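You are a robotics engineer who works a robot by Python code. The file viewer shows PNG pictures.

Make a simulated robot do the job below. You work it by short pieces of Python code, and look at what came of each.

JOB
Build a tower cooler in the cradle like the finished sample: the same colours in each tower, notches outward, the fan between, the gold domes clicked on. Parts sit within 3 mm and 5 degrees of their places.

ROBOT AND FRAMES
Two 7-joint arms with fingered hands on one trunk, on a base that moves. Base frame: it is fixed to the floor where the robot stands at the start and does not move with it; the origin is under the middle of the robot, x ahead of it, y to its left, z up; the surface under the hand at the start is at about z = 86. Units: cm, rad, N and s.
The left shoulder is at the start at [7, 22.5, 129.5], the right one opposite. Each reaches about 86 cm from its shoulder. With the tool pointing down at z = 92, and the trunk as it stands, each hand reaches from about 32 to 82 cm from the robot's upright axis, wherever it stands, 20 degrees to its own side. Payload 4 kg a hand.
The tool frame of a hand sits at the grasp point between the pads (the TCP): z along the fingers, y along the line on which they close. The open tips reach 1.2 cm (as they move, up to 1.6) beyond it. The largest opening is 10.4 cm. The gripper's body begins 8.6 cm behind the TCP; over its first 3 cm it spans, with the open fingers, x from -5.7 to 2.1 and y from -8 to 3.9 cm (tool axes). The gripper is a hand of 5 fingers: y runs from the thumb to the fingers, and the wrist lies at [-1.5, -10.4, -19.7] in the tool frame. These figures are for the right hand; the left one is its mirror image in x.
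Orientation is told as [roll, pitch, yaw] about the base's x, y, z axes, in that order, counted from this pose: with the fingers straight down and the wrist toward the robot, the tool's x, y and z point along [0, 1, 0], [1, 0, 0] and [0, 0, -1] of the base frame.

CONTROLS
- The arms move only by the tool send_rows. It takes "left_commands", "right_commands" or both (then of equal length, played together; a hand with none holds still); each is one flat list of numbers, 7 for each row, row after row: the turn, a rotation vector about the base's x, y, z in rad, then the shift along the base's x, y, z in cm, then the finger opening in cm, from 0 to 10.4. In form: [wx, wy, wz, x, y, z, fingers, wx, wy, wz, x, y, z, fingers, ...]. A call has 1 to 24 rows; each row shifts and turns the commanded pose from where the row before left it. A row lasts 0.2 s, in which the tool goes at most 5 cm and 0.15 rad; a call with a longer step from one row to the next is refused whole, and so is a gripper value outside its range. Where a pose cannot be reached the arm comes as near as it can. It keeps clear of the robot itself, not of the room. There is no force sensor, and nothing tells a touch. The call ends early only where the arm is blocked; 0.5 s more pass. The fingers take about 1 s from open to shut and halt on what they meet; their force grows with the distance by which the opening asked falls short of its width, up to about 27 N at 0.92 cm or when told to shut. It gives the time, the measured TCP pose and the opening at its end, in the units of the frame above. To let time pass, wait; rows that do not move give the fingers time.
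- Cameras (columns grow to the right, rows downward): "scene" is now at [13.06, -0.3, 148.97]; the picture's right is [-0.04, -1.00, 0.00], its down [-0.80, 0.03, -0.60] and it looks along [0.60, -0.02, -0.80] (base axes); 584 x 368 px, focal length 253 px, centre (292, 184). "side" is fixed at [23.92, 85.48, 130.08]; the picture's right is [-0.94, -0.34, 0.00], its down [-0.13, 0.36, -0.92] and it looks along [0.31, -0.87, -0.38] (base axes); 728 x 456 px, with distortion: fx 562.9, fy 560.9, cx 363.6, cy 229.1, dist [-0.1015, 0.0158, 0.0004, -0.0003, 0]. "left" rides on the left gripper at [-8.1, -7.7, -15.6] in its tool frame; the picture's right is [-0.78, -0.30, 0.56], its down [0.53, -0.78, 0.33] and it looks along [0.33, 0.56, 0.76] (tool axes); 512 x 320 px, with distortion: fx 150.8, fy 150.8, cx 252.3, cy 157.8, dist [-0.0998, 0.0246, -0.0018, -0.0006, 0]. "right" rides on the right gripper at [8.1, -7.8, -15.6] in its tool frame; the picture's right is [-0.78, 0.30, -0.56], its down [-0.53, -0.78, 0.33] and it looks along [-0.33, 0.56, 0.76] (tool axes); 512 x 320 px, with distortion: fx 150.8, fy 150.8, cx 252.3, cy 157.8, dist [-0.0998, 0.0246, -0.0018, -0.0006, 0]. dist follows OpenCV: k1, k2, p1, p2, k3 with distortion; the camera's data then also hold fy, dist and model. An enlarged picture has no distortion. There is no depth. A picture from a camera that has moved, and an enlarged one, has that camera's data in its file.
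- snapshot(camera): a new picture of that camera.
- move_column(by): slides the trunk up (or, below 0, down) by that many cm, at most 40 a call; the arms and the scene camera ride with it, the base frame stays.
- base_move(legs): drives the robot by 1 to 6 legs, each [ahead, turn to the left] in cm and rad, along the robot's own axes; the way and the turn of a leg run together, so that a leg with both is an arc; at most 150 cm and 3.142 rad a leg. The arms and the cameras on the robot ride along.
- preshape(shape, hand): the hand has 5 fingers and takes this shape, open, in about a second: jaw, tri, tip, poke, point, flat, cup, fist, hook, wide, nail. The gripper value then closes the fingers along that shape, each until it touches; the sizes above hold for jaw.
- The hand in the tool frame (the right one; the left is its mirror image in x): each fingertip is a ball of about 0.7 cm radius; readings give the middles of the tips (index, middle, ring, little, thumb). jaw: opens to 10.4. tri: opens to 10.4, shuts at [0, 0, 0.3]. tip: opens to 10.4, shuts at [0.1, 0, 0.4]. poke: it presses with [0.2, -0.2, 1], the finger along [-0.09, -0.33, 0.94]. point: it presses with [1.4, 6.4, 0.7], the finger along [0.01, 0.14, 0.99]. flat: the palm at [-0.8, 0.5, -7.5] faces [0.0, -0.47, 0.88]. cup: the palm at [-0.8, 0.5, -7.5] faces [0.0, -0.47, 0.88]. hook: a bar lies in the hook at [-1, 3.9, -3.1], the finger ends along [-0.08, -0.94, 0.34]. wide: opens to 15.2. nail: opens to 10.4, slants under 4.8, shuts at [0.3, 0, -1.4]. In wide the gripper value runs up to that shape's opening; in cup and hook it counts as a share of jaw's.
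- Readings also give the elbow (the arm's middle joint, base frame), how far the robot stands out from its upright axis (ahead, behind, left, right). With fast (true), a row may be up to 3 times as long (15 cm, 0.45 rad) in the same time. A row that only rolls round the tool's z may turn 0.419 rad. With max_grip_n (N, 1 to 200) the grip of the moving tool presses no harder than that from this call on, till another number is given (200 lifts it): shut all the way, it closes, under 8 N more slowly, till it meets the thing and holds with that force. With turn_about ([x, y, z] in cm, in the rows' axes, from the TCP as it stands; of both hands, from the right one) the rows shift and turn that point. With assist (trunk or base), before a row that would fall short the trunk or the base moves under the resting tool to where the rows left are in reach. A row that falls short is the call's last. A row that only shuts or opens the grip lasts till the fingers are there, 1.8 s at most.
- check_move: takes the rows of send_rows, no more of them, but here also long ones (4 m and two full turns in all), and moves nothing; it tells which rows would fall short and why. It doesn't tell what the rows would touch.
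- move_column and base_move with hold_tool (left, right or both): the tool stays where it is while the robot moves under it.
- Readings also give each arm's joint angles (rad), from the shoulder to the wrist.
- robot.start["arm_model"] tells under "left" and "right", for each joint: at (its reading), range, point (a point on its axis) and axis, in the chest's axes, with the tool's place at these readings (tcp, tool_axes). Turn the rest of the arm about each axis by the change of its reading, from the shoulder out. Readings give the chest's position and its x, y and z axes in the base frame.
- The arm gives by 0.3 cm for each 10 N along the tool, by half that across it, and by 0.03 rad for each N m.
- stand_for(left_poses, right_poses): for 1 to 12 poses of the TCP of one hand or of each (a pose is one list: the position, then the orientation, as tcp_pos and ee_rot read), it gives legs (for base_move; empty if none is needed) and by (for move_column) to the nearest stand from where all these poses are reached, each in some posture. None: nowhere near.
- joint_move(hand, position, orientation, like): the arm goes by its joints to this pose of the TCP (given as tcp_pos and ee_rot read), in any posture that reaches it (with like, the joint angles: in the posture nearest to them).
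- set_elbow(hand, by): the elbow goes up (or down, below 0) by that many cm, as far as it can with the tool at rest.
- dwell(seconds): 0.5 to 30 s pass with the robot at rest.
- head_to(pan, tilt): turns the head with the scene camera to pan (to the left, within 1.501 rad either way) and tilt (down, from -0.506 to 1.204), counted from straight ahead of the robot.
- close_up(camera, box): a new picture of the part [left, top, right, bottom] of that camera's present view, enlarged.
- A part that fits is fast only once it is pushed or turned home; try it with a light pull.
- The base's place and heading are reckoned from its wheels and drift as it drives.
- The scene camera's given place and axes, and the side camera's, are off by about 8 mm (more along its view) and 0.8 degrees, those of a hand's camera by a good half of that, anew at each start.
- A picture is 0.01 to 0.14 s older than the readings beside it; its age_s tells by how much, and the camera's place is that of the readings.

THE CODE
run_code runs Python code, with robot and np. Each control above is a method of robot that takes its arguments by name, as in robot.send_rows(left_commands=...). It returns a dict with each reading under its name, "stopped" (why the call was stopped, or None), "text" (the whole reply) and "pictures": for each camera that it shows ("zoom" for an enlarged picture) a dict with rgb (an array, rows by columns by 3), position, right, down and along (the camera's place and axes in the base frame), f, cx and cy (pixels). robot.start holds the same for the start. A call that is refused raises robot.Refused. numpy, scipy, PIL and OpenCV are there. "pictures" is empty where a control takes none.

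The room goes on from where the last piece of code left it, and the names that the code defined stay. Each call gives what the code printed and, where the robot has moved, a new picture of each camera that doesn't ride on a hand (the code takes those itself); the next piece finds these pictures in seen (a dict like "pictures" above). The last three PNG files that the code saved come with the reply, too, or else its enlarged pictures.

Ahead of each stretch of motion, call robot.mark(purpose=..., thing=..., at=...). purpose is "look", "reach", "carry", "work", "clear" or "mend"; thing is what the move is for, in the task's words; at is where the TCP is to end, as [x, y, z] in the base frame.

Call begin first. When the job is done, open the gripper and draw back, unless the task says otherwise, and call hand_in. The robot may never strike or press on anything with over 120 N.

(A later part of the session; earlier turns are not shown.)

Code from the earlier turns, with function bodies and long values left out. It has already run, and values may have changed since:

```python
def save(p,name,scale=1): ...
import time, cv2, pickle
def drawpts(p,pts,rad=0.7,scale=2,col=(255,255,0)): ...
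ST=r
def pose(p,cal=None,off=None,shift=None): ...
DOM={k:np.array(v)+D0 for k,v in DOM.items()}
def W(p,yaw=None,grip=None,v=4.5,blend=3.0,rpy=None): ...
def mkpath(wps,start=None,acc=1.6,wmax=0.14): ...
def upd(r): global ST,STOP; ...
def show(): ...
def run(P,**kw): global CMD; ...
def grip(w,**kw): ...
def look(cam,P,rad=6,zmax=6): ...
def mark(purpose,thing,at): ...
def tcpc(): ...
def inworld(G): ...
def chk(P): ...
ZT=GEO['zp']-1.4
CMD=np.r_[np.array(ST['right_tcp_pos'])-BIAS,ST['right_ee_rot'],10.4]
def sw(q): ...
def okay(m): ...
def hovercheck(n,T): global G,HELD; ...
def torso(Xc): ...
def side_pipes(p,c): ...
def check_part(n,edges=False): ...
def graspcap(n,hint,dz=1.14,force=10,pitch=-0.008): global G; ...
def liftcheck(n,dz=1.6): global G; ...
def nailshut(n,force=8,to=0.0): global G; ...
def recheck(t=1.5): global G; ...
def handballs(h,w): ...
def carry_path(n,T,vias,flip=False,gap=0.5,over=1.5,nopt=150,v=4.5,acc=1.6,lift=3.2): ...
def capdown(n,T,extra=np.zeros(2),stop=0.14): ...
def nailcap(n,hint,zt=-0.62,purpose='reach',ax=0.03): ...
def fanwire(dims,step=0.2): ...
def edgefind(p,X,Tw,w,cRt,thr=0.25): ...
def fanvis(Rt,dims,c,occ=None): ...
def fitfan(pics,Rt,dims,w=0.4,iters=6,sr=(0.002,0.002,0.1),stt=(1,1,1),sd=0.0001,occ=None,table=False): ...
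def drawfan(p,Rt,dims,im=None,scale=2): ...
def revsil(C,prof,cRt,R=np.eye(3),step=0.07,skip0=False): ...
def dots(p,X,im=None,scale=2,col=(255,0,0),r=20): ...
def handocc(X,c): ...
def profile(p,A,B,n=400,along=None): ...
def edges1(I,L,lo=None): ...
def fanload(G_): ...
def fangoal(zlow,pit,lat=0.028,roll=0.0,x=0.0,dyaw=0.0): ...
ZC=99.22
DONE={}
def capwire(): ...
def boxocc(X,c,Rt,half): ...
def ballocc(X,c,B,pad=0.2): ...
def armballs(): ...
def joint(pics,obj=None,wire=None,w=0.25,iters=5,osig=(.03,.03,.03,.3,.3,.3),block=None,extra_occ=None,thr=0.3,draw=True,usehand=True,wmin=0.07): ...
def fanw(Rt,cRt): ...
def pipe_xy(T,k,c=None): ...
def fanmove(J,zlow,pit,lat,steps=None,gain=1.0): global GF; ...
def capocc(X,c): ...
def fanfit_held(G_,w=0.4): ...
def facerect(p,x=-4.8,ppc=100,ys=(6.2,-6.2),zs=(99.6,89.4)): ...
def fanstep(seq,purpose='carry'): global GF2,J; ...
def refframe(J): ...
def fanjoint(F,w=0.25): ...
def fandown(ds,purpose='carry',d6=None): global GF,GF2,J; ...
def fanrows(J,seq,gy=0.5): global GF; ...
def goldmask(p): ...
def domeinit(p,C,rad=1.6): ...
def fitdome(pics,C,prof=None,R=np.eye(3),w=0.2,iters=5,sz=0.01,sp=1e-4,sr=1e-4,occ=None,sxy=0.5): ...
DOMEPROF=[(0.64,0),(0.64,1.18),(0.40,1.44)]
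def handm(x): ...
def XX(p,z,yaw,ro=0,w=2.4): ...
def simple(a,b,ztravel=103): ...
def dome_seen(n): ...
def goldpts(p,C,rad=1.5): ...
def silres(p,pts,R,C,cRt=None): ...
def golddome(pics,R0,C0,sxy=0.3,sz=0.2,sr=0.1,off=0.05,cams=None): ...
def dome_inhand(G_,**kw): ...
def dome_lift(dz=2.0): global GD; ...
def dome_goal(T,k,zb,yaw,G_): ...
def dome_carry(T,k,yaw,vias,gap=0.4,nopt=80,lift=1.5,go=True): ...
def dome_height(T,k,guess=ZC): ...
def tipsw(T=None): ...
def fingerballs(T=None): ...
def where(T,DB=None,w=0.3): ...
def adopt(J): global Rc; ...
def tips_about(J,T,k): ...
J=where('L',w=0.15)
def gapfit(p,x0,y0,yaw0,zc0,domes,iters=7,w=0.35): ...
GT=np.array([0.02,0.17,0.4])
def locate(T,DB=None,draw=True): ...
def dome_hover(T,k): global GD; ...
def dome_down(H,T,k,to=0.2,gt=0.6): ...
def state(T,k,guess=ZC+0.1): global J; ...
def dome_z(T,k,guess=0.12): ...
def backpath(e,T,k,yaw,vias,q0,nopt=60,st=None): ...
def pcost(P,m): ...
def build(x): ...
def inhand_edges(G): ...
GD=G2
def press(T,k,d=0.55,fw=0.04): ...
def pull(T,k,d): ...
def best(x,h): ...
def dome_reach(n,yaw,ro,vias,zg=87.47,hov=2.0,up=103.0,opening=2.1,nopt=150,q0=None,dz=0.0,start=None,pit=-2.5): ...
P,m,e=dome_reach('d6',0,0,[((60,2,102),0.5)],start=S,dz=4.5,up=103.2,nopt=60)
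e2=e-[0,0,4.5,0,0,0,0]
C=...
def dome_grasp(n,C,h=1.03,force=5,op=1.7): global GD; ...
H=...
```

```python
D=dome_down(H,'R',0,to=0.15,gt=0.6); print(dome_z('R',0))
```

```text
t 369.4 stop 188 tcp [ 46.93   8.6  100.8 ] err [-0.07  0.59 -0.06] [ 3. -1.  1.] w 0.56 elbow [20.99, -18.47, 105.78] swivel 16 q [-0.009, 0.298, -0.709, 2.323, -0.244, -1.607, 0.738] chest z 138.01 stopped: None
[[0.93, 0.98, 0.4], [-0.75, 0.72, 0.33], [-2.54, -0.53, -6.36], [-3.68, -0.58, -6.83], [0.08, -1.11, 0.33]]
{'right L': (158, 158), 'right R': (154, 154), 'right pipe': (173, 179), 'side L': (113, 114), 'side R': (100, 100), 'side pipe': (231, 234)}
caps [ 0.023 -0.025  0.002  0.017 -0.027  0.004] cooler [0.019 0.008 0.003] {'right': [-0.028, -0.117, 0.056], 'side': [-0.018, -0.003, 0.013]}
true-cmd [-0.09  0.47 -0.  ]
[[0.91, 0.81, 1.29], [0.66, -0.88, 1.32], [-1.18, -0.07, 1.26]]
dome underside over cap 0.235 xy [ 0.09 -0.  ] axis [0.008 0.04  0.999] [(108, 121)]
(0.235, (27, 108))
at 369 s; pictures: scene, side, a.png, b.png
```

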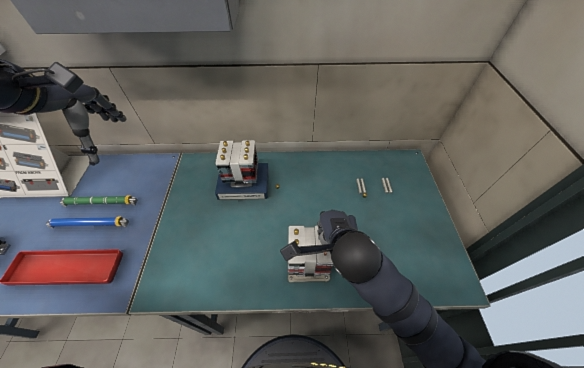

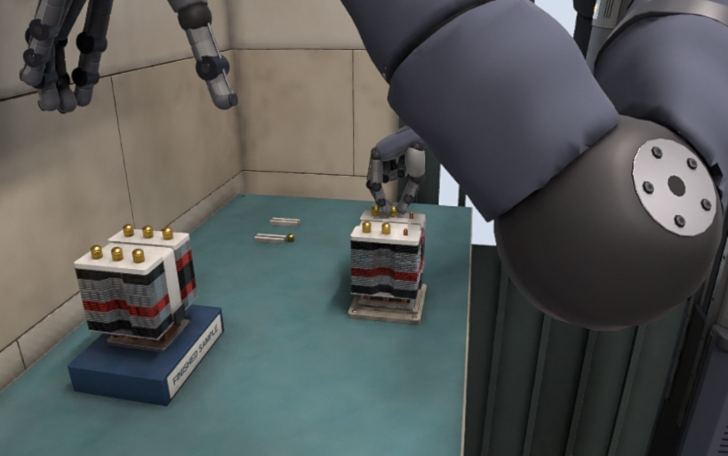

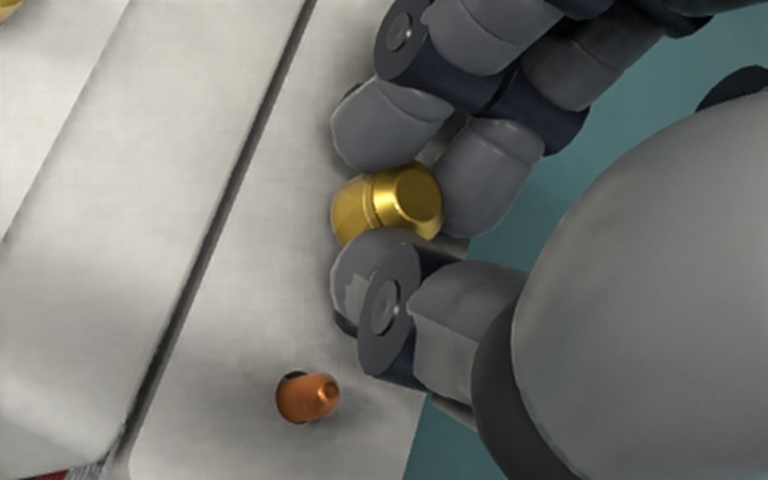

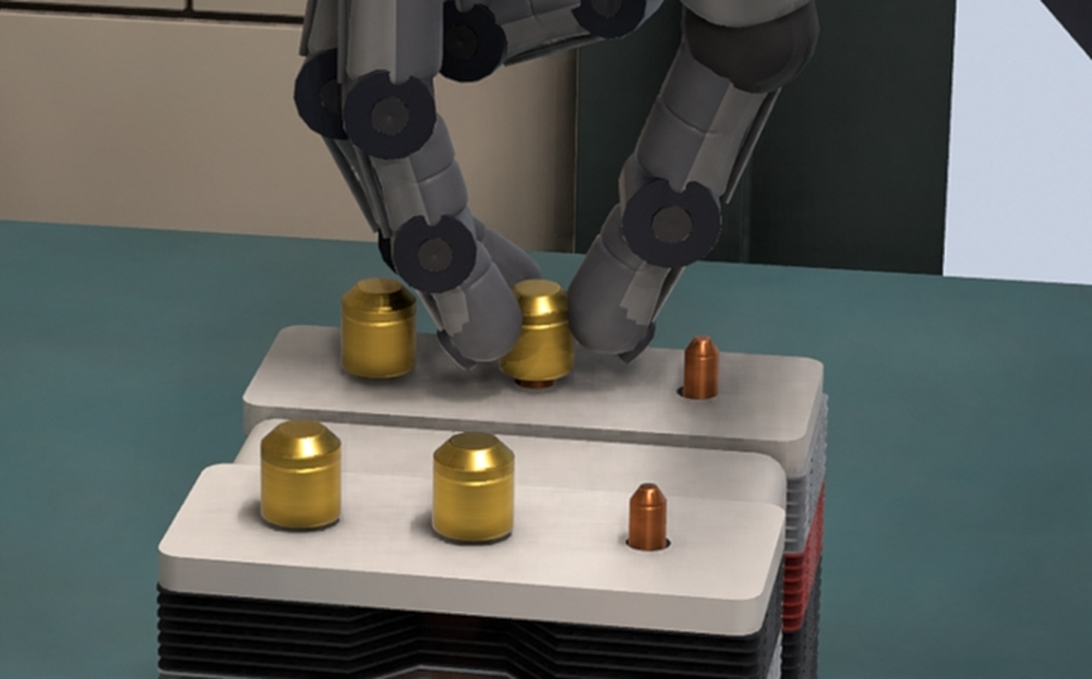

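```python
adopt_x=J['x'][12:15]; D=press('R',0,0.56,fw=-0.02)
```

```text
t 370.5 stop 189 tcp [ 46.95   8.58 100.52] err [-0.03  0.57  0.22] [ 5. -4.  2.] w 0.56 elbow [20.88, -18.54, 105.97] swivel 16 q [-0.016, 0.302, -0.71, 2.314, -0.25, -1.59, 0.744] chest z 138.02 stopped: None
[[0.93, 0.98, 0.4], [-0.75, 0.72, 0.33], [-2.54, -0.53, -6.36], [-3.61, -0.55, -6.91], [0.08, -1.11, 0.33]]
{'right L': (158, 158), 'right R': (154, 154), 'right pipe': (170, 182), 'side L': (115, 115), 'side R': (97, 99), 'side pipe': (224, 229)}
caps [ 0.027 -0.015  0.003  0.02  -0.03   0.004] cooler [0.016 0.014 0.004] {'right': [0.015, 0.005, 0.125], 'side': [-0.017, -0.014, 0.01]}
true-cmd [-0.11  0.48  0.21]
[[0.88, 0.81, 0.94], [0.63, -0.87, 0.97], [-1.21, -0.06, 0.91]]
dome underside over cap 0.080 xy [0.08 0.  ] axis [-0.035  0.015  0.999] [(108, 116)]
(0.069, (73, 114))
at 370 s; pictures: scene, side, a.png, b.png
```

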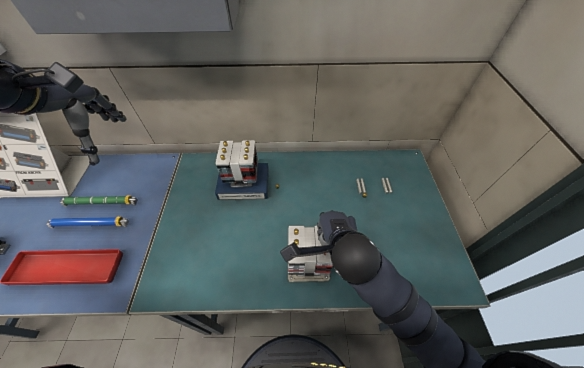

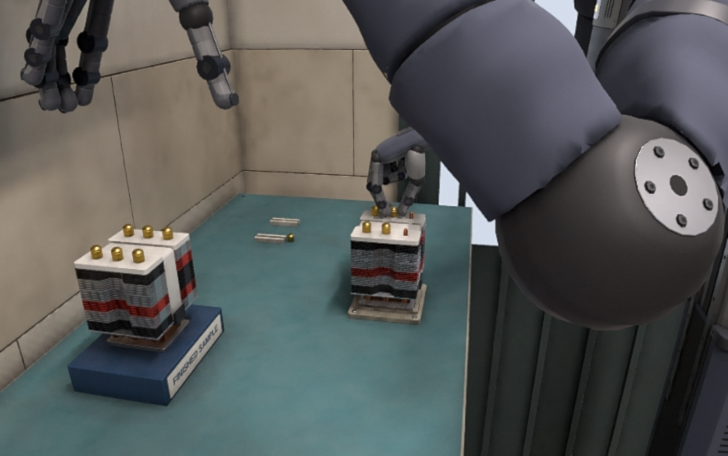

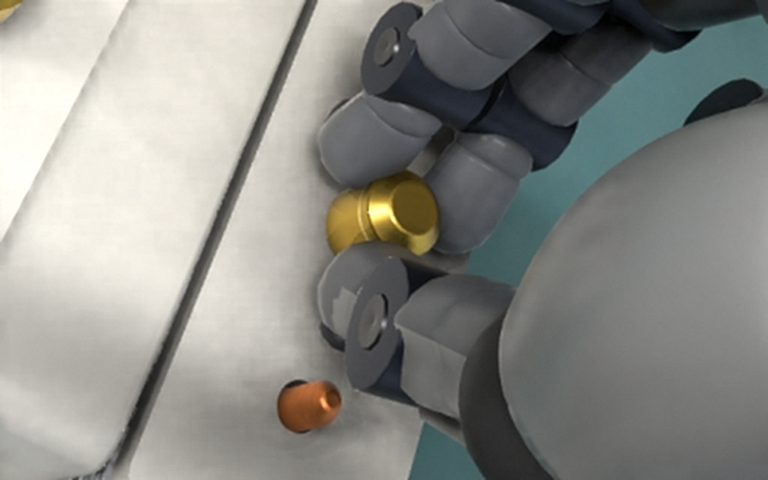

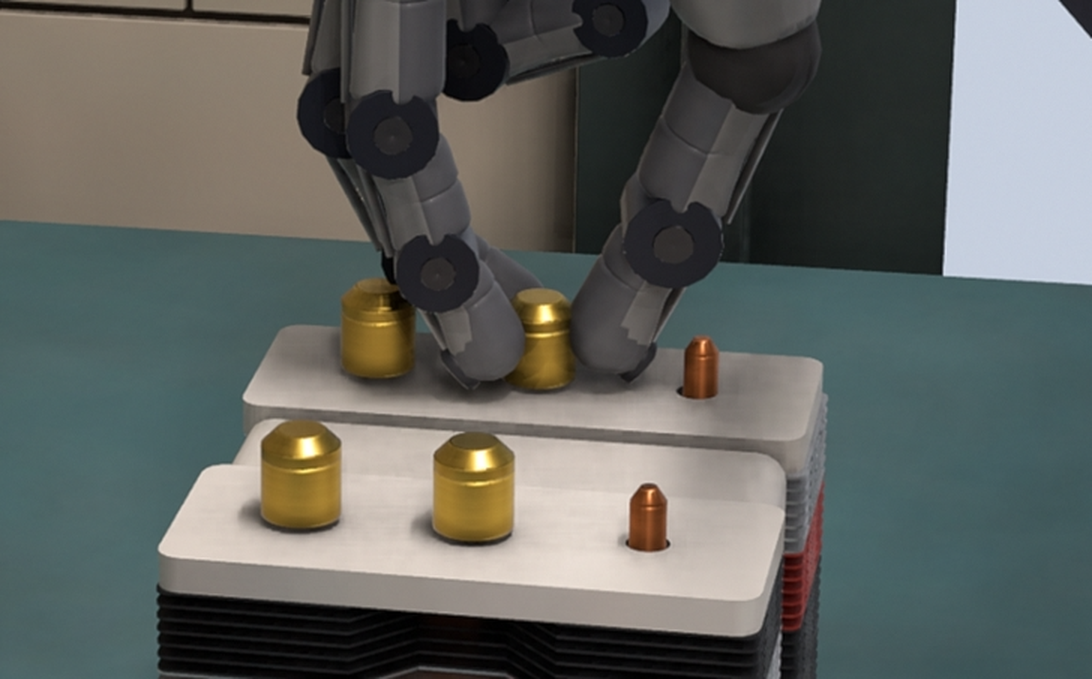

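```python
D=pull('R',0,0.5); print([dome_z(*d) for d in DONE])
```

```text
t 371.4 stop 190 tcp [ 46.9    8.48 100.69] err [-0.08  0.47 -0.11] [3. 1. 2.] w 0.47 elbow [21.13, -18.41, 105.56] swivel 16 q [-0.012, 0.297, -0.709, 2.321, -0.248, -1.606, 0.738] chest z 138.0 stopped: None
[[0.93, 0.98, 0.4], [-0.9, 0.87, 0.4], [-2.51, -0.52, -6.29], [-3.65, -0.57, -6.78], [-0.11, -1.12, 0.27]]
{'right L': (159, 159), 'right R': (153, 153), 'right pipe': (171, 180), 'side L': (115, 115), 'side R': (99, 100), 'side pipe': (228, 235)}
caps [ 0.028 -0.016  0.004  0.022 -0.03   0.004] cooler [0.017 0.014 0.004] {'right': [-0.045, 0.009, 0.006], 'side': [-0.015, -0.014, 0.011]}
true-cmd [-0.12  0.48 -0.1 ]
[[0.86, 0.81, 1.13], [0.77, -1.02, 1.09], [-1.24, -0.25, 1.16]]
dome underside over cap 0.080 xy [0.08 0.  ] axis [-0.028  0.017  0.999] [(113, 129)]
(0.069, (75, 127))
[(0.059, (80, 94)), (0.064, (95, 99)), (0.072, (28, 82))]
at 371 s; pictures: scene, side, a.png, b.png
```

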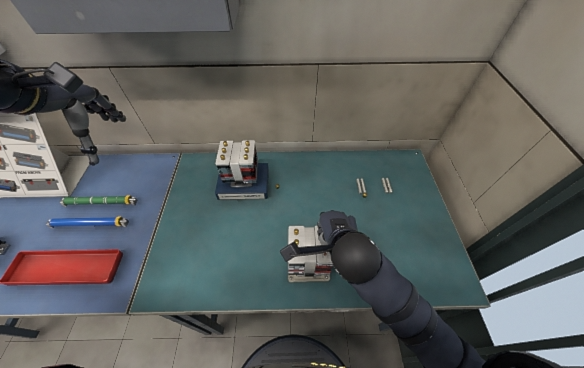

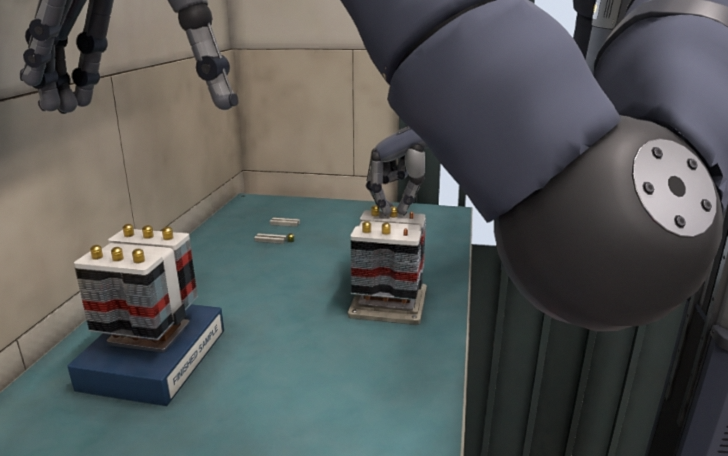

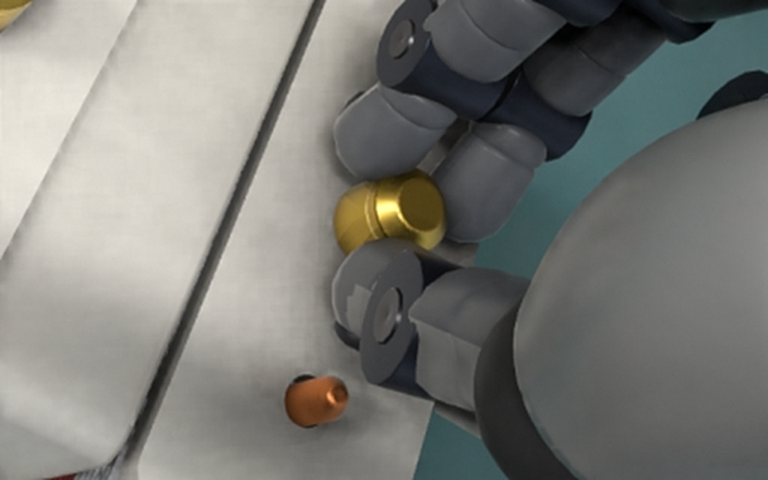

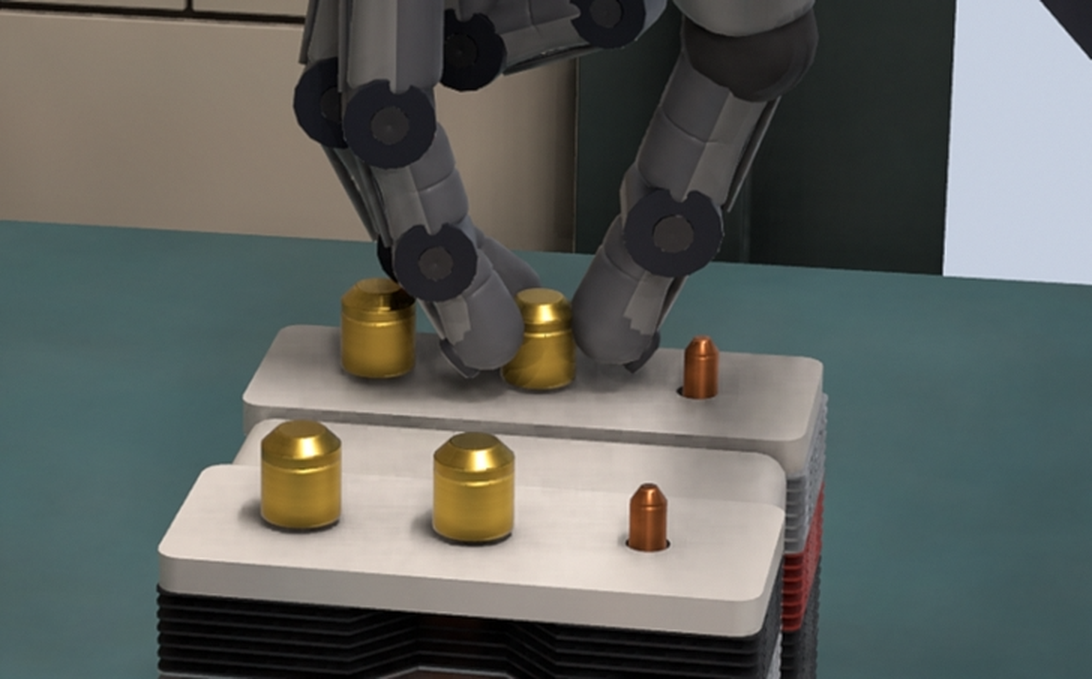

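```python
adopt(J); DONE[('R',0)]=ZC+0.07; DOM.pop('d6',None)
for d in DONE: DONE[d]=ZC+0.075
BIAS=np.array([-0.13,0.48,0.0]); S=CMD.copy(); S[6]=1.35
P,m,e=dome_reach('d4',-92,0,[((55,4,103),0.35),((67,-2.5,96),0.85)],start=S,up=103.1,nopt=120,opening=1.7,hov=2.2); print(P.round(2)); print(m['arm'],m['q'].round(2),[sw(q) for q in m['Q']])
Pb,mb=backpath(e,'R',-1,4,[((68,-3,94),0.2),((52,5,102),0.8)],m['q']); print(mb['arm'])
```

```text
OK rows 17 hand {'cooler': 1.9, 'pipes': 1.8} arm {} joint 4 0.16 swivel end -6
vias [53.37, 4.78, 101.69, 0.31, 66.77, -2.58, 93.96, 0.89]
[[ 46.98   8.01 100.8    0.02  -0.04   0.14   1.35]
 [ 46.98   8.01 102.09   0.02  -0.04   0.14   1.35]
 [ 47.81   7.59 102.92   0.01  -0.04   0.07   1.4 ]
 [ 49.39   6.79 102.57   0.01  -0.04  -0.06   1.48]
 [ 51.04   5.96 102.2    0.01  -0.04  -0.2    1.57]
 [ 52.72   5.09 101.73   0.01  -0.04  -0.34   1.65]
 [ 54.47   4.17 101.     0.01  -0.04  -0.48   1.69]
 [ 56.27   3.18 100.02   0.01  -0.04  -0.62   1.7 ]
 [ 58.1    2.18  98.97   0.01  -0.04  -0.76   1.7 ]
 [ 59.92   1.18  97.91   0.01  -0.04  -0.9    1.7 ]
 [ 61.75   0.18  96.86   0.01  -0.04  -1.04   1.7 ]
 [ 63.57  -0.82  95.81   0.    -0.04  -1.18   1.7 ]
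 [ 65.39  -1.83  94.76   0.    -0.04  -1.32   1.7 ]
 [ 67.86  -3.13  93.8    0.    -0.04  -1.46   1.7 ]
 [ 71.17  -4.79  93.     0.    -0.04  -1.58   1.7 ]
 [ 71.94  -5.18  90.86   0.    -0.04  -1.61   1.7 ]
 [ 71.94  -5.18  89.67   0.    -0.04  -1.61   1.7 ]]
{'sample': 20.73884485073049, 'plinth': 23.613854874628995, 'cooler': 7.3531571105634015, 'rwall': 16.571242772245142, 'fwall': 17.02423981812615, 'table': 14.589836901171111, 'pipes': 7.640679474331641, 'torso': 6.289186757593761} [ 0.81 -0.13  0.    0.49 -0.75 -1.55  1.98] [16, 15, 14, 12, 10, 8, 6, 4, 1, -1, -3, -5, -6, -7, -7, -6, -6]
OK rows 19 hand {'cooler': 1.6, 'pipes': 2.0} arm {'torso': 3.0} joint 4 0.11 swivel end 3
vias [68.57, -1.48, 91.32, 0.02, 52.13, 4.52, 100.94, 0.88]
{'sample': 18.390004178121895, 'plinth': 23.44593503906303, 'cooler': 6.788105587336368, 'rwall': 21.040393865633302, 'fwall': 17.04247100521, 'table': 14.603413389753946, 'pipes': 6.845963920407408, 'torso': 3.0247360385698885}
at 371 s; pictures: none, as the robot has not moved
```

```python
mark('clear','gold dome',CMD); grip(1.35)
if okay(m) and chk(P): mark('reach','gold dome',e); run(P); time.sleep(0.7); C,inl=dome_seen('d4')
print([dome_z(*d) for d in DONE])
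```

```text
t 372.5 stop 191 tcp [ 46.8    8.62 100.87] err [-0.18  0.61  0.07] [3. 0. 2.] w 1.11 elbow [21.18, -18.25, 105.62] swivel 16 q [-0.01, 0.297, -0.709, 2.323, -0.248, -1.607, 0.738] chest z 138.01 stopped: None
tips [[0.89, 1.36, 0.42], [-0.83, 1.36, 0.41], [-2.51, -0.66, -5.72], [-3.66, -0.77, -6.4], [-0.04, -1.4, 0.27]]
t 376.2 stop 192 tcp [71.87 -4.75 89.61] err [-0.07  0.43 -0.06] [-3.  2.  3.] w 1.3 elbow [42.47, -5.25, 115.91] swivel 17 q [0.782, -0.019, -0.389, 0.654, -0.361, -1.714, 2.019] chest z 138.02 stopped: None
d4 seen off [ 0.14 -0.11  0.02] (62, 63) [0.89, 1.55, 0.38] [0.05, -1.62, 0.27]
[(0.07, (90, 96)), (0.072, (88, 98)), (0.071, (71, 90)), (0.067, (84, 93))]
at 376 s; pictures: scene, side, a.png, b.png
```

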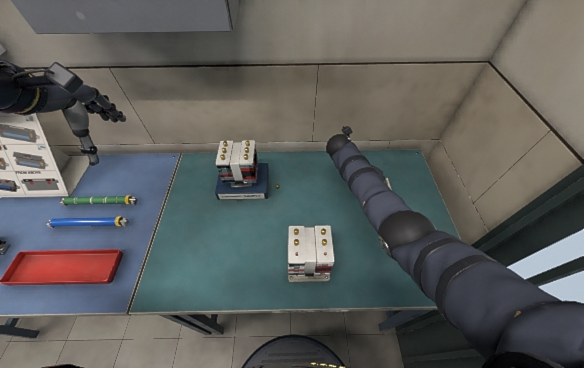

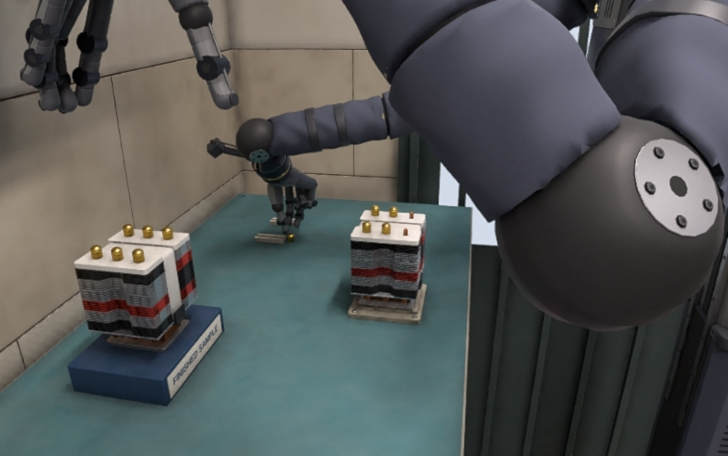

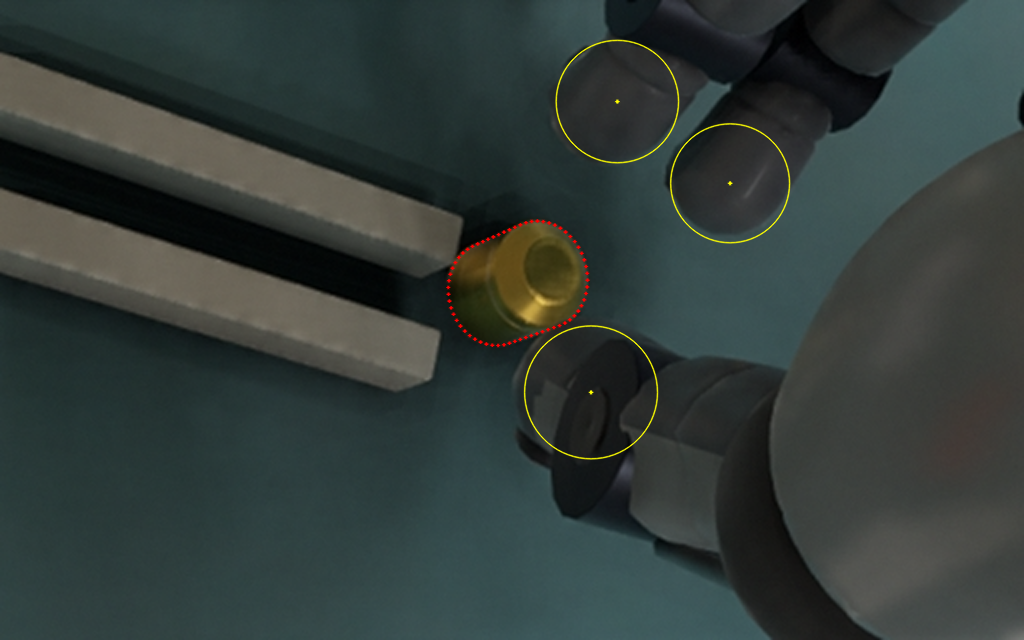

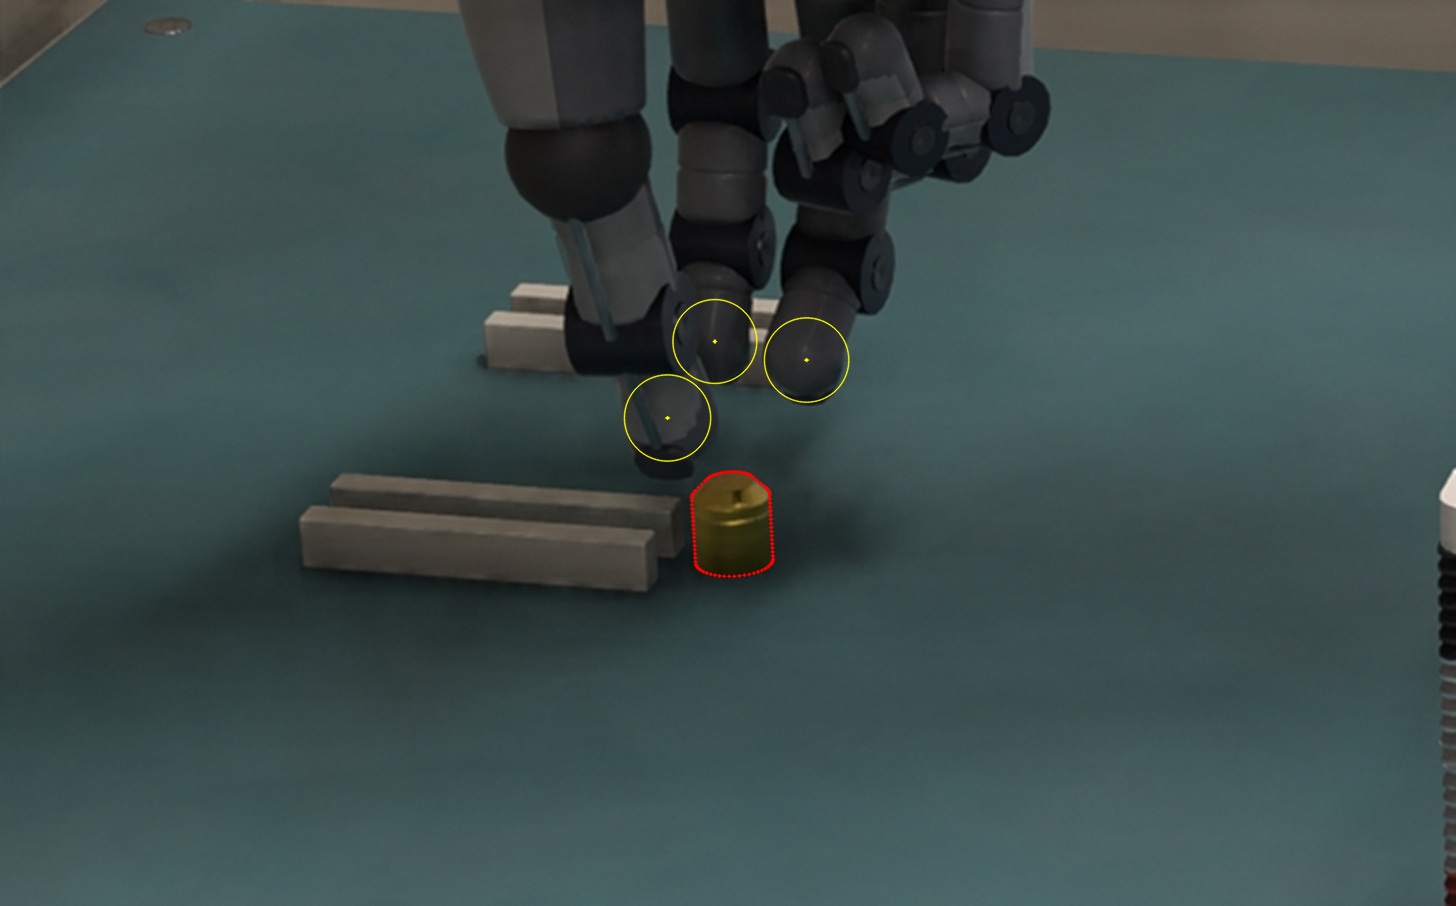

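```python
C0=np.r_[DOM['d4'],ZT]; p=look('right',C0+[0,0,.7],rad=3); Rc_,tc_=pose(p)
def bp(u,z):
    d=Rc_@np.array([((u[0]+.5)/2-.5-p['cx'])/p['f'],((u[1]+.5)/2-.5-p['cy'])/p['f'],1]); return tc_+d*(z-tc_[2])/d[2]
cor=np.array([bp(u,C[2]+1.0) for u in [(463,217),(455,262),(440,332),(433,377)]]); print((cor-C).round(2))
print((np.array([bp(u,C[2]) for u in [(422,277),(398,392)]])-C).round(2))
R,t=tcpc()
for name,f in [('open',np.array(ST['right_fingertips'])[[0,1,4]]),('shut',np.array([[0.9,0.95,0.4],[-0.8,0.95,0.4],[0,-1.1,0.33]]))]:
    w=(f-GT)@R.T; print(name,w.round(2).tolist())
```

```text
[[ 1.14 -0.24  1.  ]
 [ 1.04  0.31  1.  ]
 [ 0.93  1.15  1.  ]
 [ 0.83  1.66  1.  ]]
[[0.97 0.25 0.  ]
 [0.76 1.64 0.  ]]
open [[0.83, -1.4, 0.08], [-0.93, -1.26, 0.03], [0.09, 1.79, 0.05]]
shut [[0.85, -0.81, 0.03], [-0.84, -0.75, 0.04], [0.02, 1.27, 0.01]]
at 376 s; pictures: 1654_zoom.png
```

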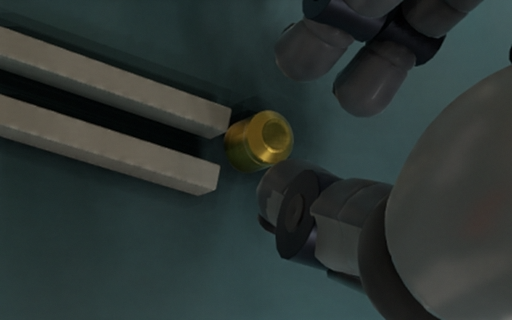

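```python
dome_grasp('d4',C+[-0.1,-0.04,0],h=1.02)
```

```text
shift [-0.02 -0.1  -2.15]
t 377.1 stop 193 tcp [71.84 -4.68 87.54] err [-0.07  0.6   0.02] [-3.  2.  5.] w 1.3 elbow [43.14, -4.31, 116.56] swivel 21 q [0.819, -0.023, -0.459, 0.527, -0.291, -1.635, 2.077] chest z 137.76 stopped: None
t 378.9 stop 194 tcp [71.81 -4.67 87.52] err [-0.1   0.61 -0.  ] [-3.  2.  3.] w 0.33 elbow [43.44, -4.52, 116.64] swivel 21 q [0.82, -0.024, -0.457, 0.522, -0.293, -1.634, 2.077] chest z 137.77 stopped: None
tips [[0.88, 0.97, 0.48], [-0.88, 0.92, 0.39], [-2.41, -0.66, -6.2], [-3.57, -0.66, -6.61], [-0.09, -1.04, 0.31]]
in tool [0.07 0.19 1.51] [ 0.018  0.033 -0.999] (26, 34)
tips over underside [1.07 1.12 1.15]
at 379 s; pictures: scene, side, a.png, b.png
```

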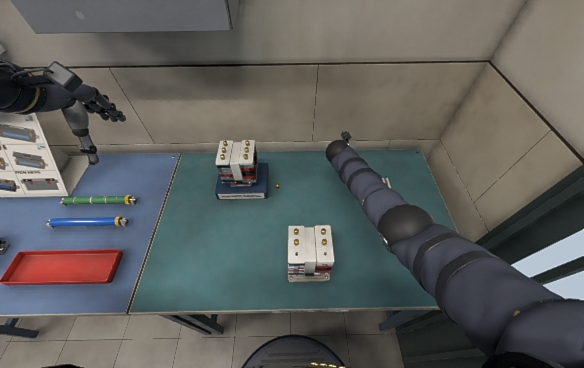

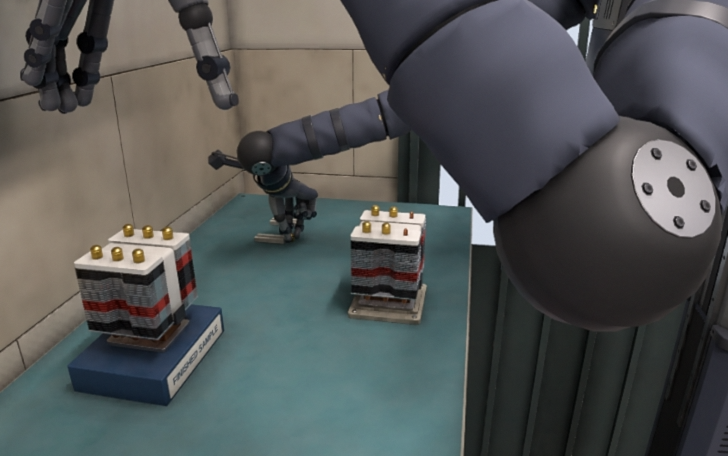

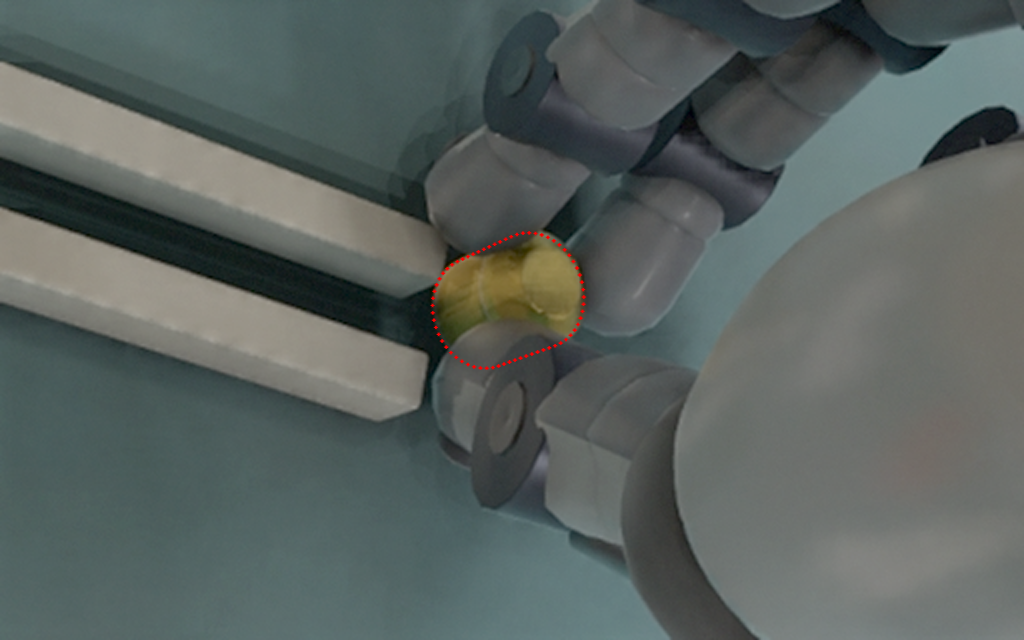

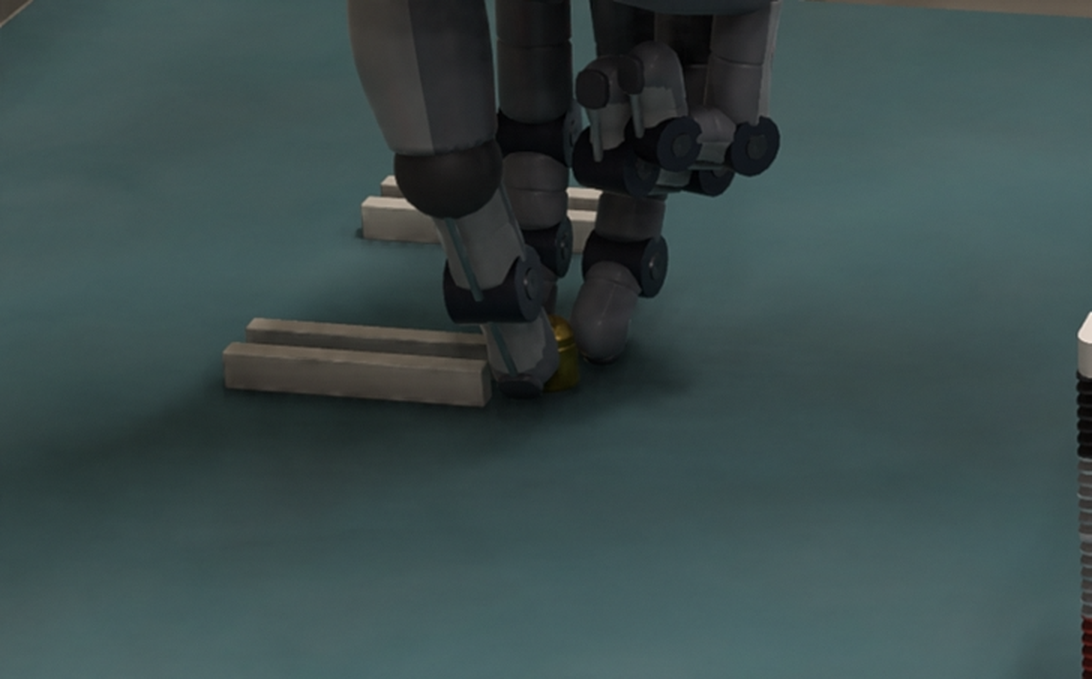

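```python
P=mkpath([W(CMD[:3]+[-0.4,0,1.6],v=0.9)]); mark('carry','gold dome',P[-1]); run(P); time.sleep(0.2); print(ST['right_fingertips']); G2=inhand_edges(GD); print('tips over underside',((np.array(ST['right_fingertips'])[[0,1,4]]-G2[1])@G2[0][:,2]).round(2)); save(look('side',C+[0,0,1.5],rad=3),'b.png',1.5)
dome_carry('R',-1,4.0,[((68,-3,93),0.2),((52,5,101.5),0.85)],nopt=100,lift=1.0,go=False)
```

```text
t 379.6 stop 195 tcp [71.36 -4.55 89.19] err [-0.15  0.73  0.07] [-3.  2.  3.] w 0.33 elbow [42.58, -5.73, 115.91] swivel 21 q [0.775, 0.002, -0.456, 0.668, -0.295, -1.724, 2.044] chest z 137.77 stopped: None
[[0.95, 0.95, 0.38], [-0.88, 0.92, 0.39], [-2.41, -0.66, -6.2], [-3.63, -0.7, -6.74], [-0.09, -1.04, 0.31]]
in tool [0.03 0.2  1.56] [ 0.042  0.034 -0.999] (22, 34)
tips over underside [1.24 1.15 1.2 ]
OK rows 18 hand {'cooler': 1.7, 'pipes': 1.9} arm {'torso': 5.7} joint 4 0.08 swivel end 26
vias [67.34, -2.52, 93.56, 0.17, 54.33, 5.08, 101.08, 0.85]
end [ 44.09   7.67 102.1    0.02  -0.03   0.07   0.  ]
not moved
at 380 s; pictures: scene, side, a.png, b.png
```

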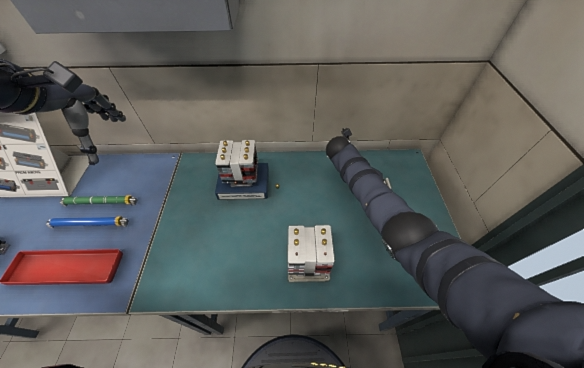

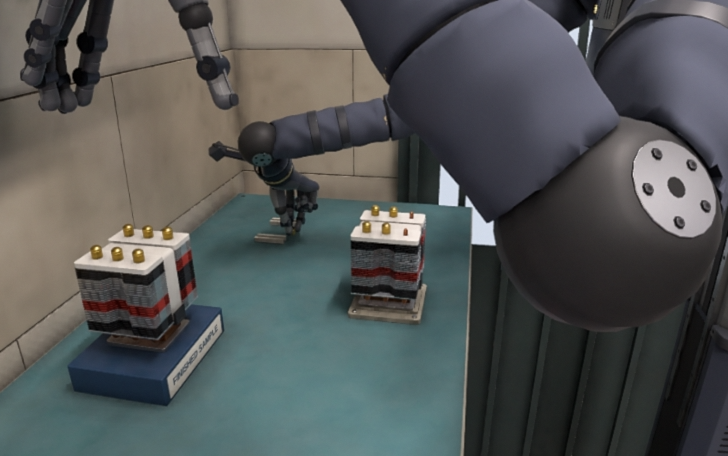

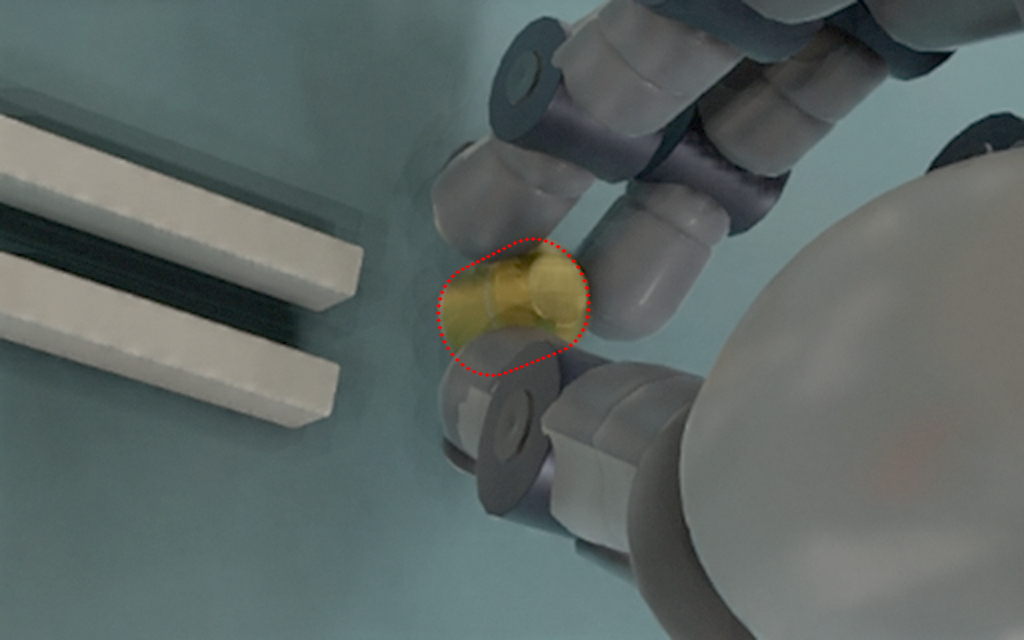

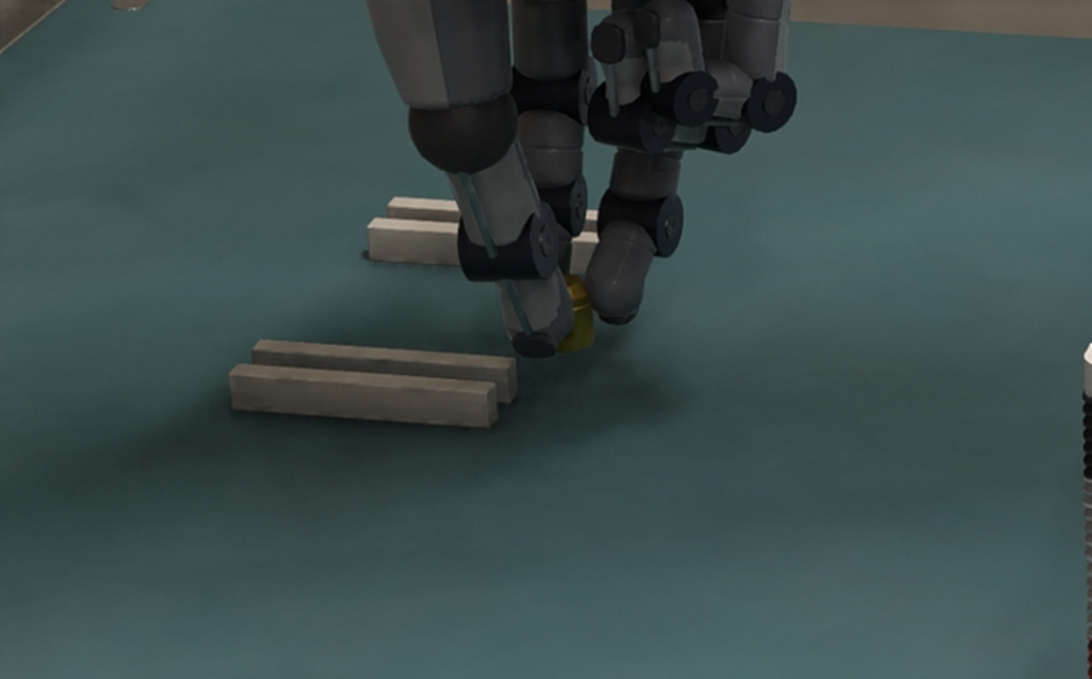

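```python
Rt=inworld(G2); ps=look('side',Rt[1]+[0,0,.8],rad=1.5); q=dict(ps); q['rgb']=(255*(ps['rgb']/255.)**0.55).astype(np.uint8)
im=dots(q,Rt[1]+revsil(Rt[1],DOMEPROF,pose(ps),Rt[0])[0]@Rt[0].T,im=drawpts(q,tipsw())); im=np.asarray(im); h,w=im.shape[:2]; save(im[h//2-200:h//2+200,w//2-300:w//2+300],'b.png',2.2)
```

```text
at 380 s; pictures: b.png
```

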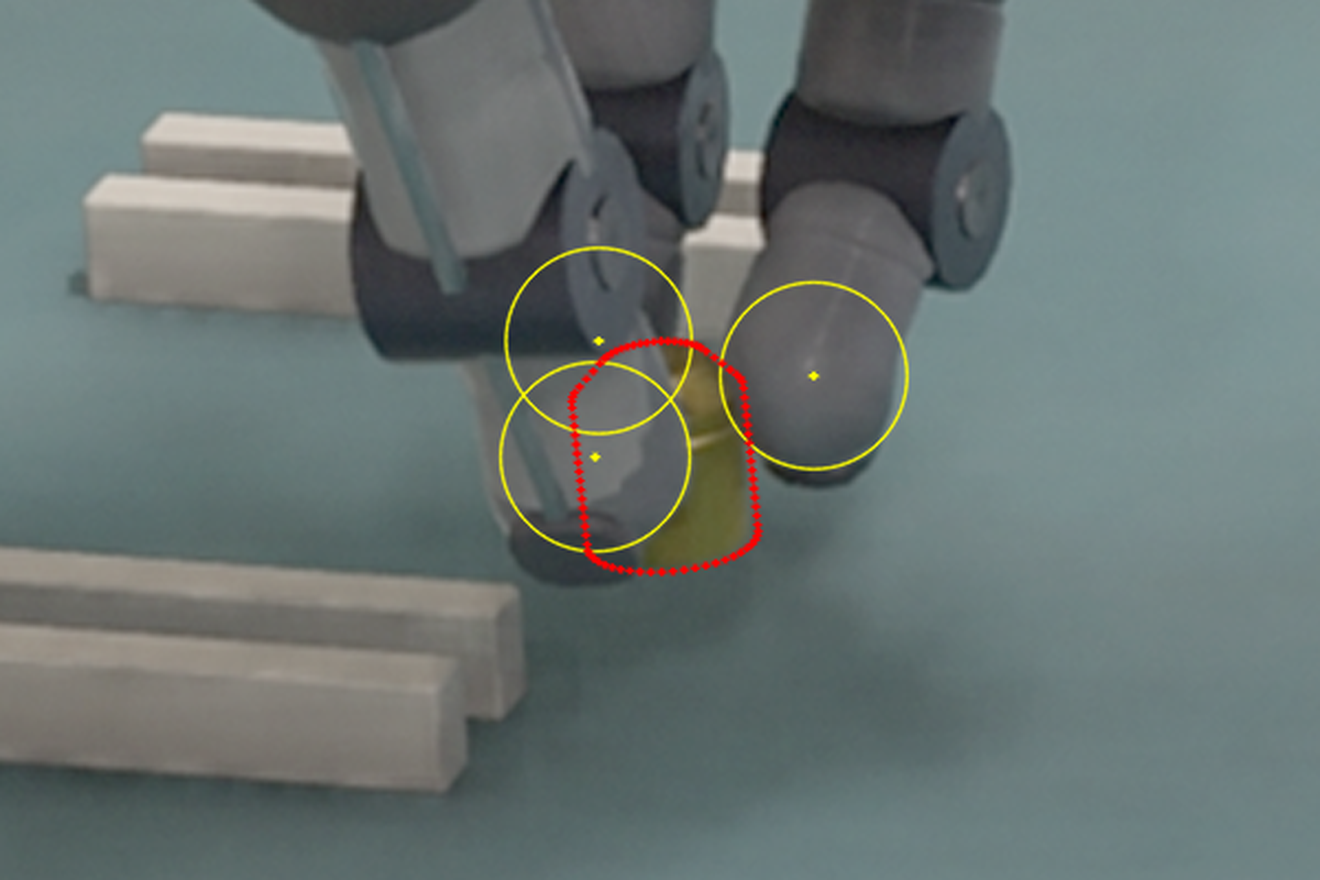

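```python
GD=(G2[0],np.array([0.06,0.15,1.52]))
if dome_carry('R',-1,4.0,[((67.3,-2.5,93.6),0.17),((54.3,5.1,101.1),0.85)],nopt=60,lift=1.0,gap=0.45): H=dome_hover('R',-1)
```

```text
OK rows 18 hand {'cooler': 1.6, 'pipes': 1.9} arm {'torso': 5.7} joint 4 0.07 swivel end 26
vias [66.72, -0.49, 91.9, 0.11, 53.85, 5.29, 101.04, 0.85]
end [ 44.13   7.64 102.16   0.04  -0.03   0.07   0.  ]
t 383.5 stop 196 tcp [ 44.     8.1  102.21] err [-0.13  0.46  0.05] [ 1. -5.  1.] w 0.47 elbow [28.4, -23.34, 109.32] swivel 34 q [0.229, 0.504, -1.031, 2.412, -0.168, -1.775, 1.162] chest z 137.81 stopped: None
{'right L': (159, 160), 'right R': (145, 147), 'right pipe': (172, 184), 'side L': (110, 112), 'side R': (113, 116), 'side pipe': (254, 298)}
caps [ 0.002 -0.002 -0.002 -0.006  0.003 -0.002] cooler [0.006 0.009 0.001] {'right': [0.019, 0.143, -0.034], 'side': [-0.007, -0.015, 0.005]}
true-cmd [-0.11  0.6   0.02]
in hand [0.13 0.13 1.42] moved [ 0.07 -0.02 -0.1 ] | underside - pipe tip [-0.009  0.183  0.572] axis [-0.004 -0.014  1.   ] [(97, 101), (97, 120)] [0.05 0.   0.03]
at 384 s; pictures: scene, side, a.png, b.png
```

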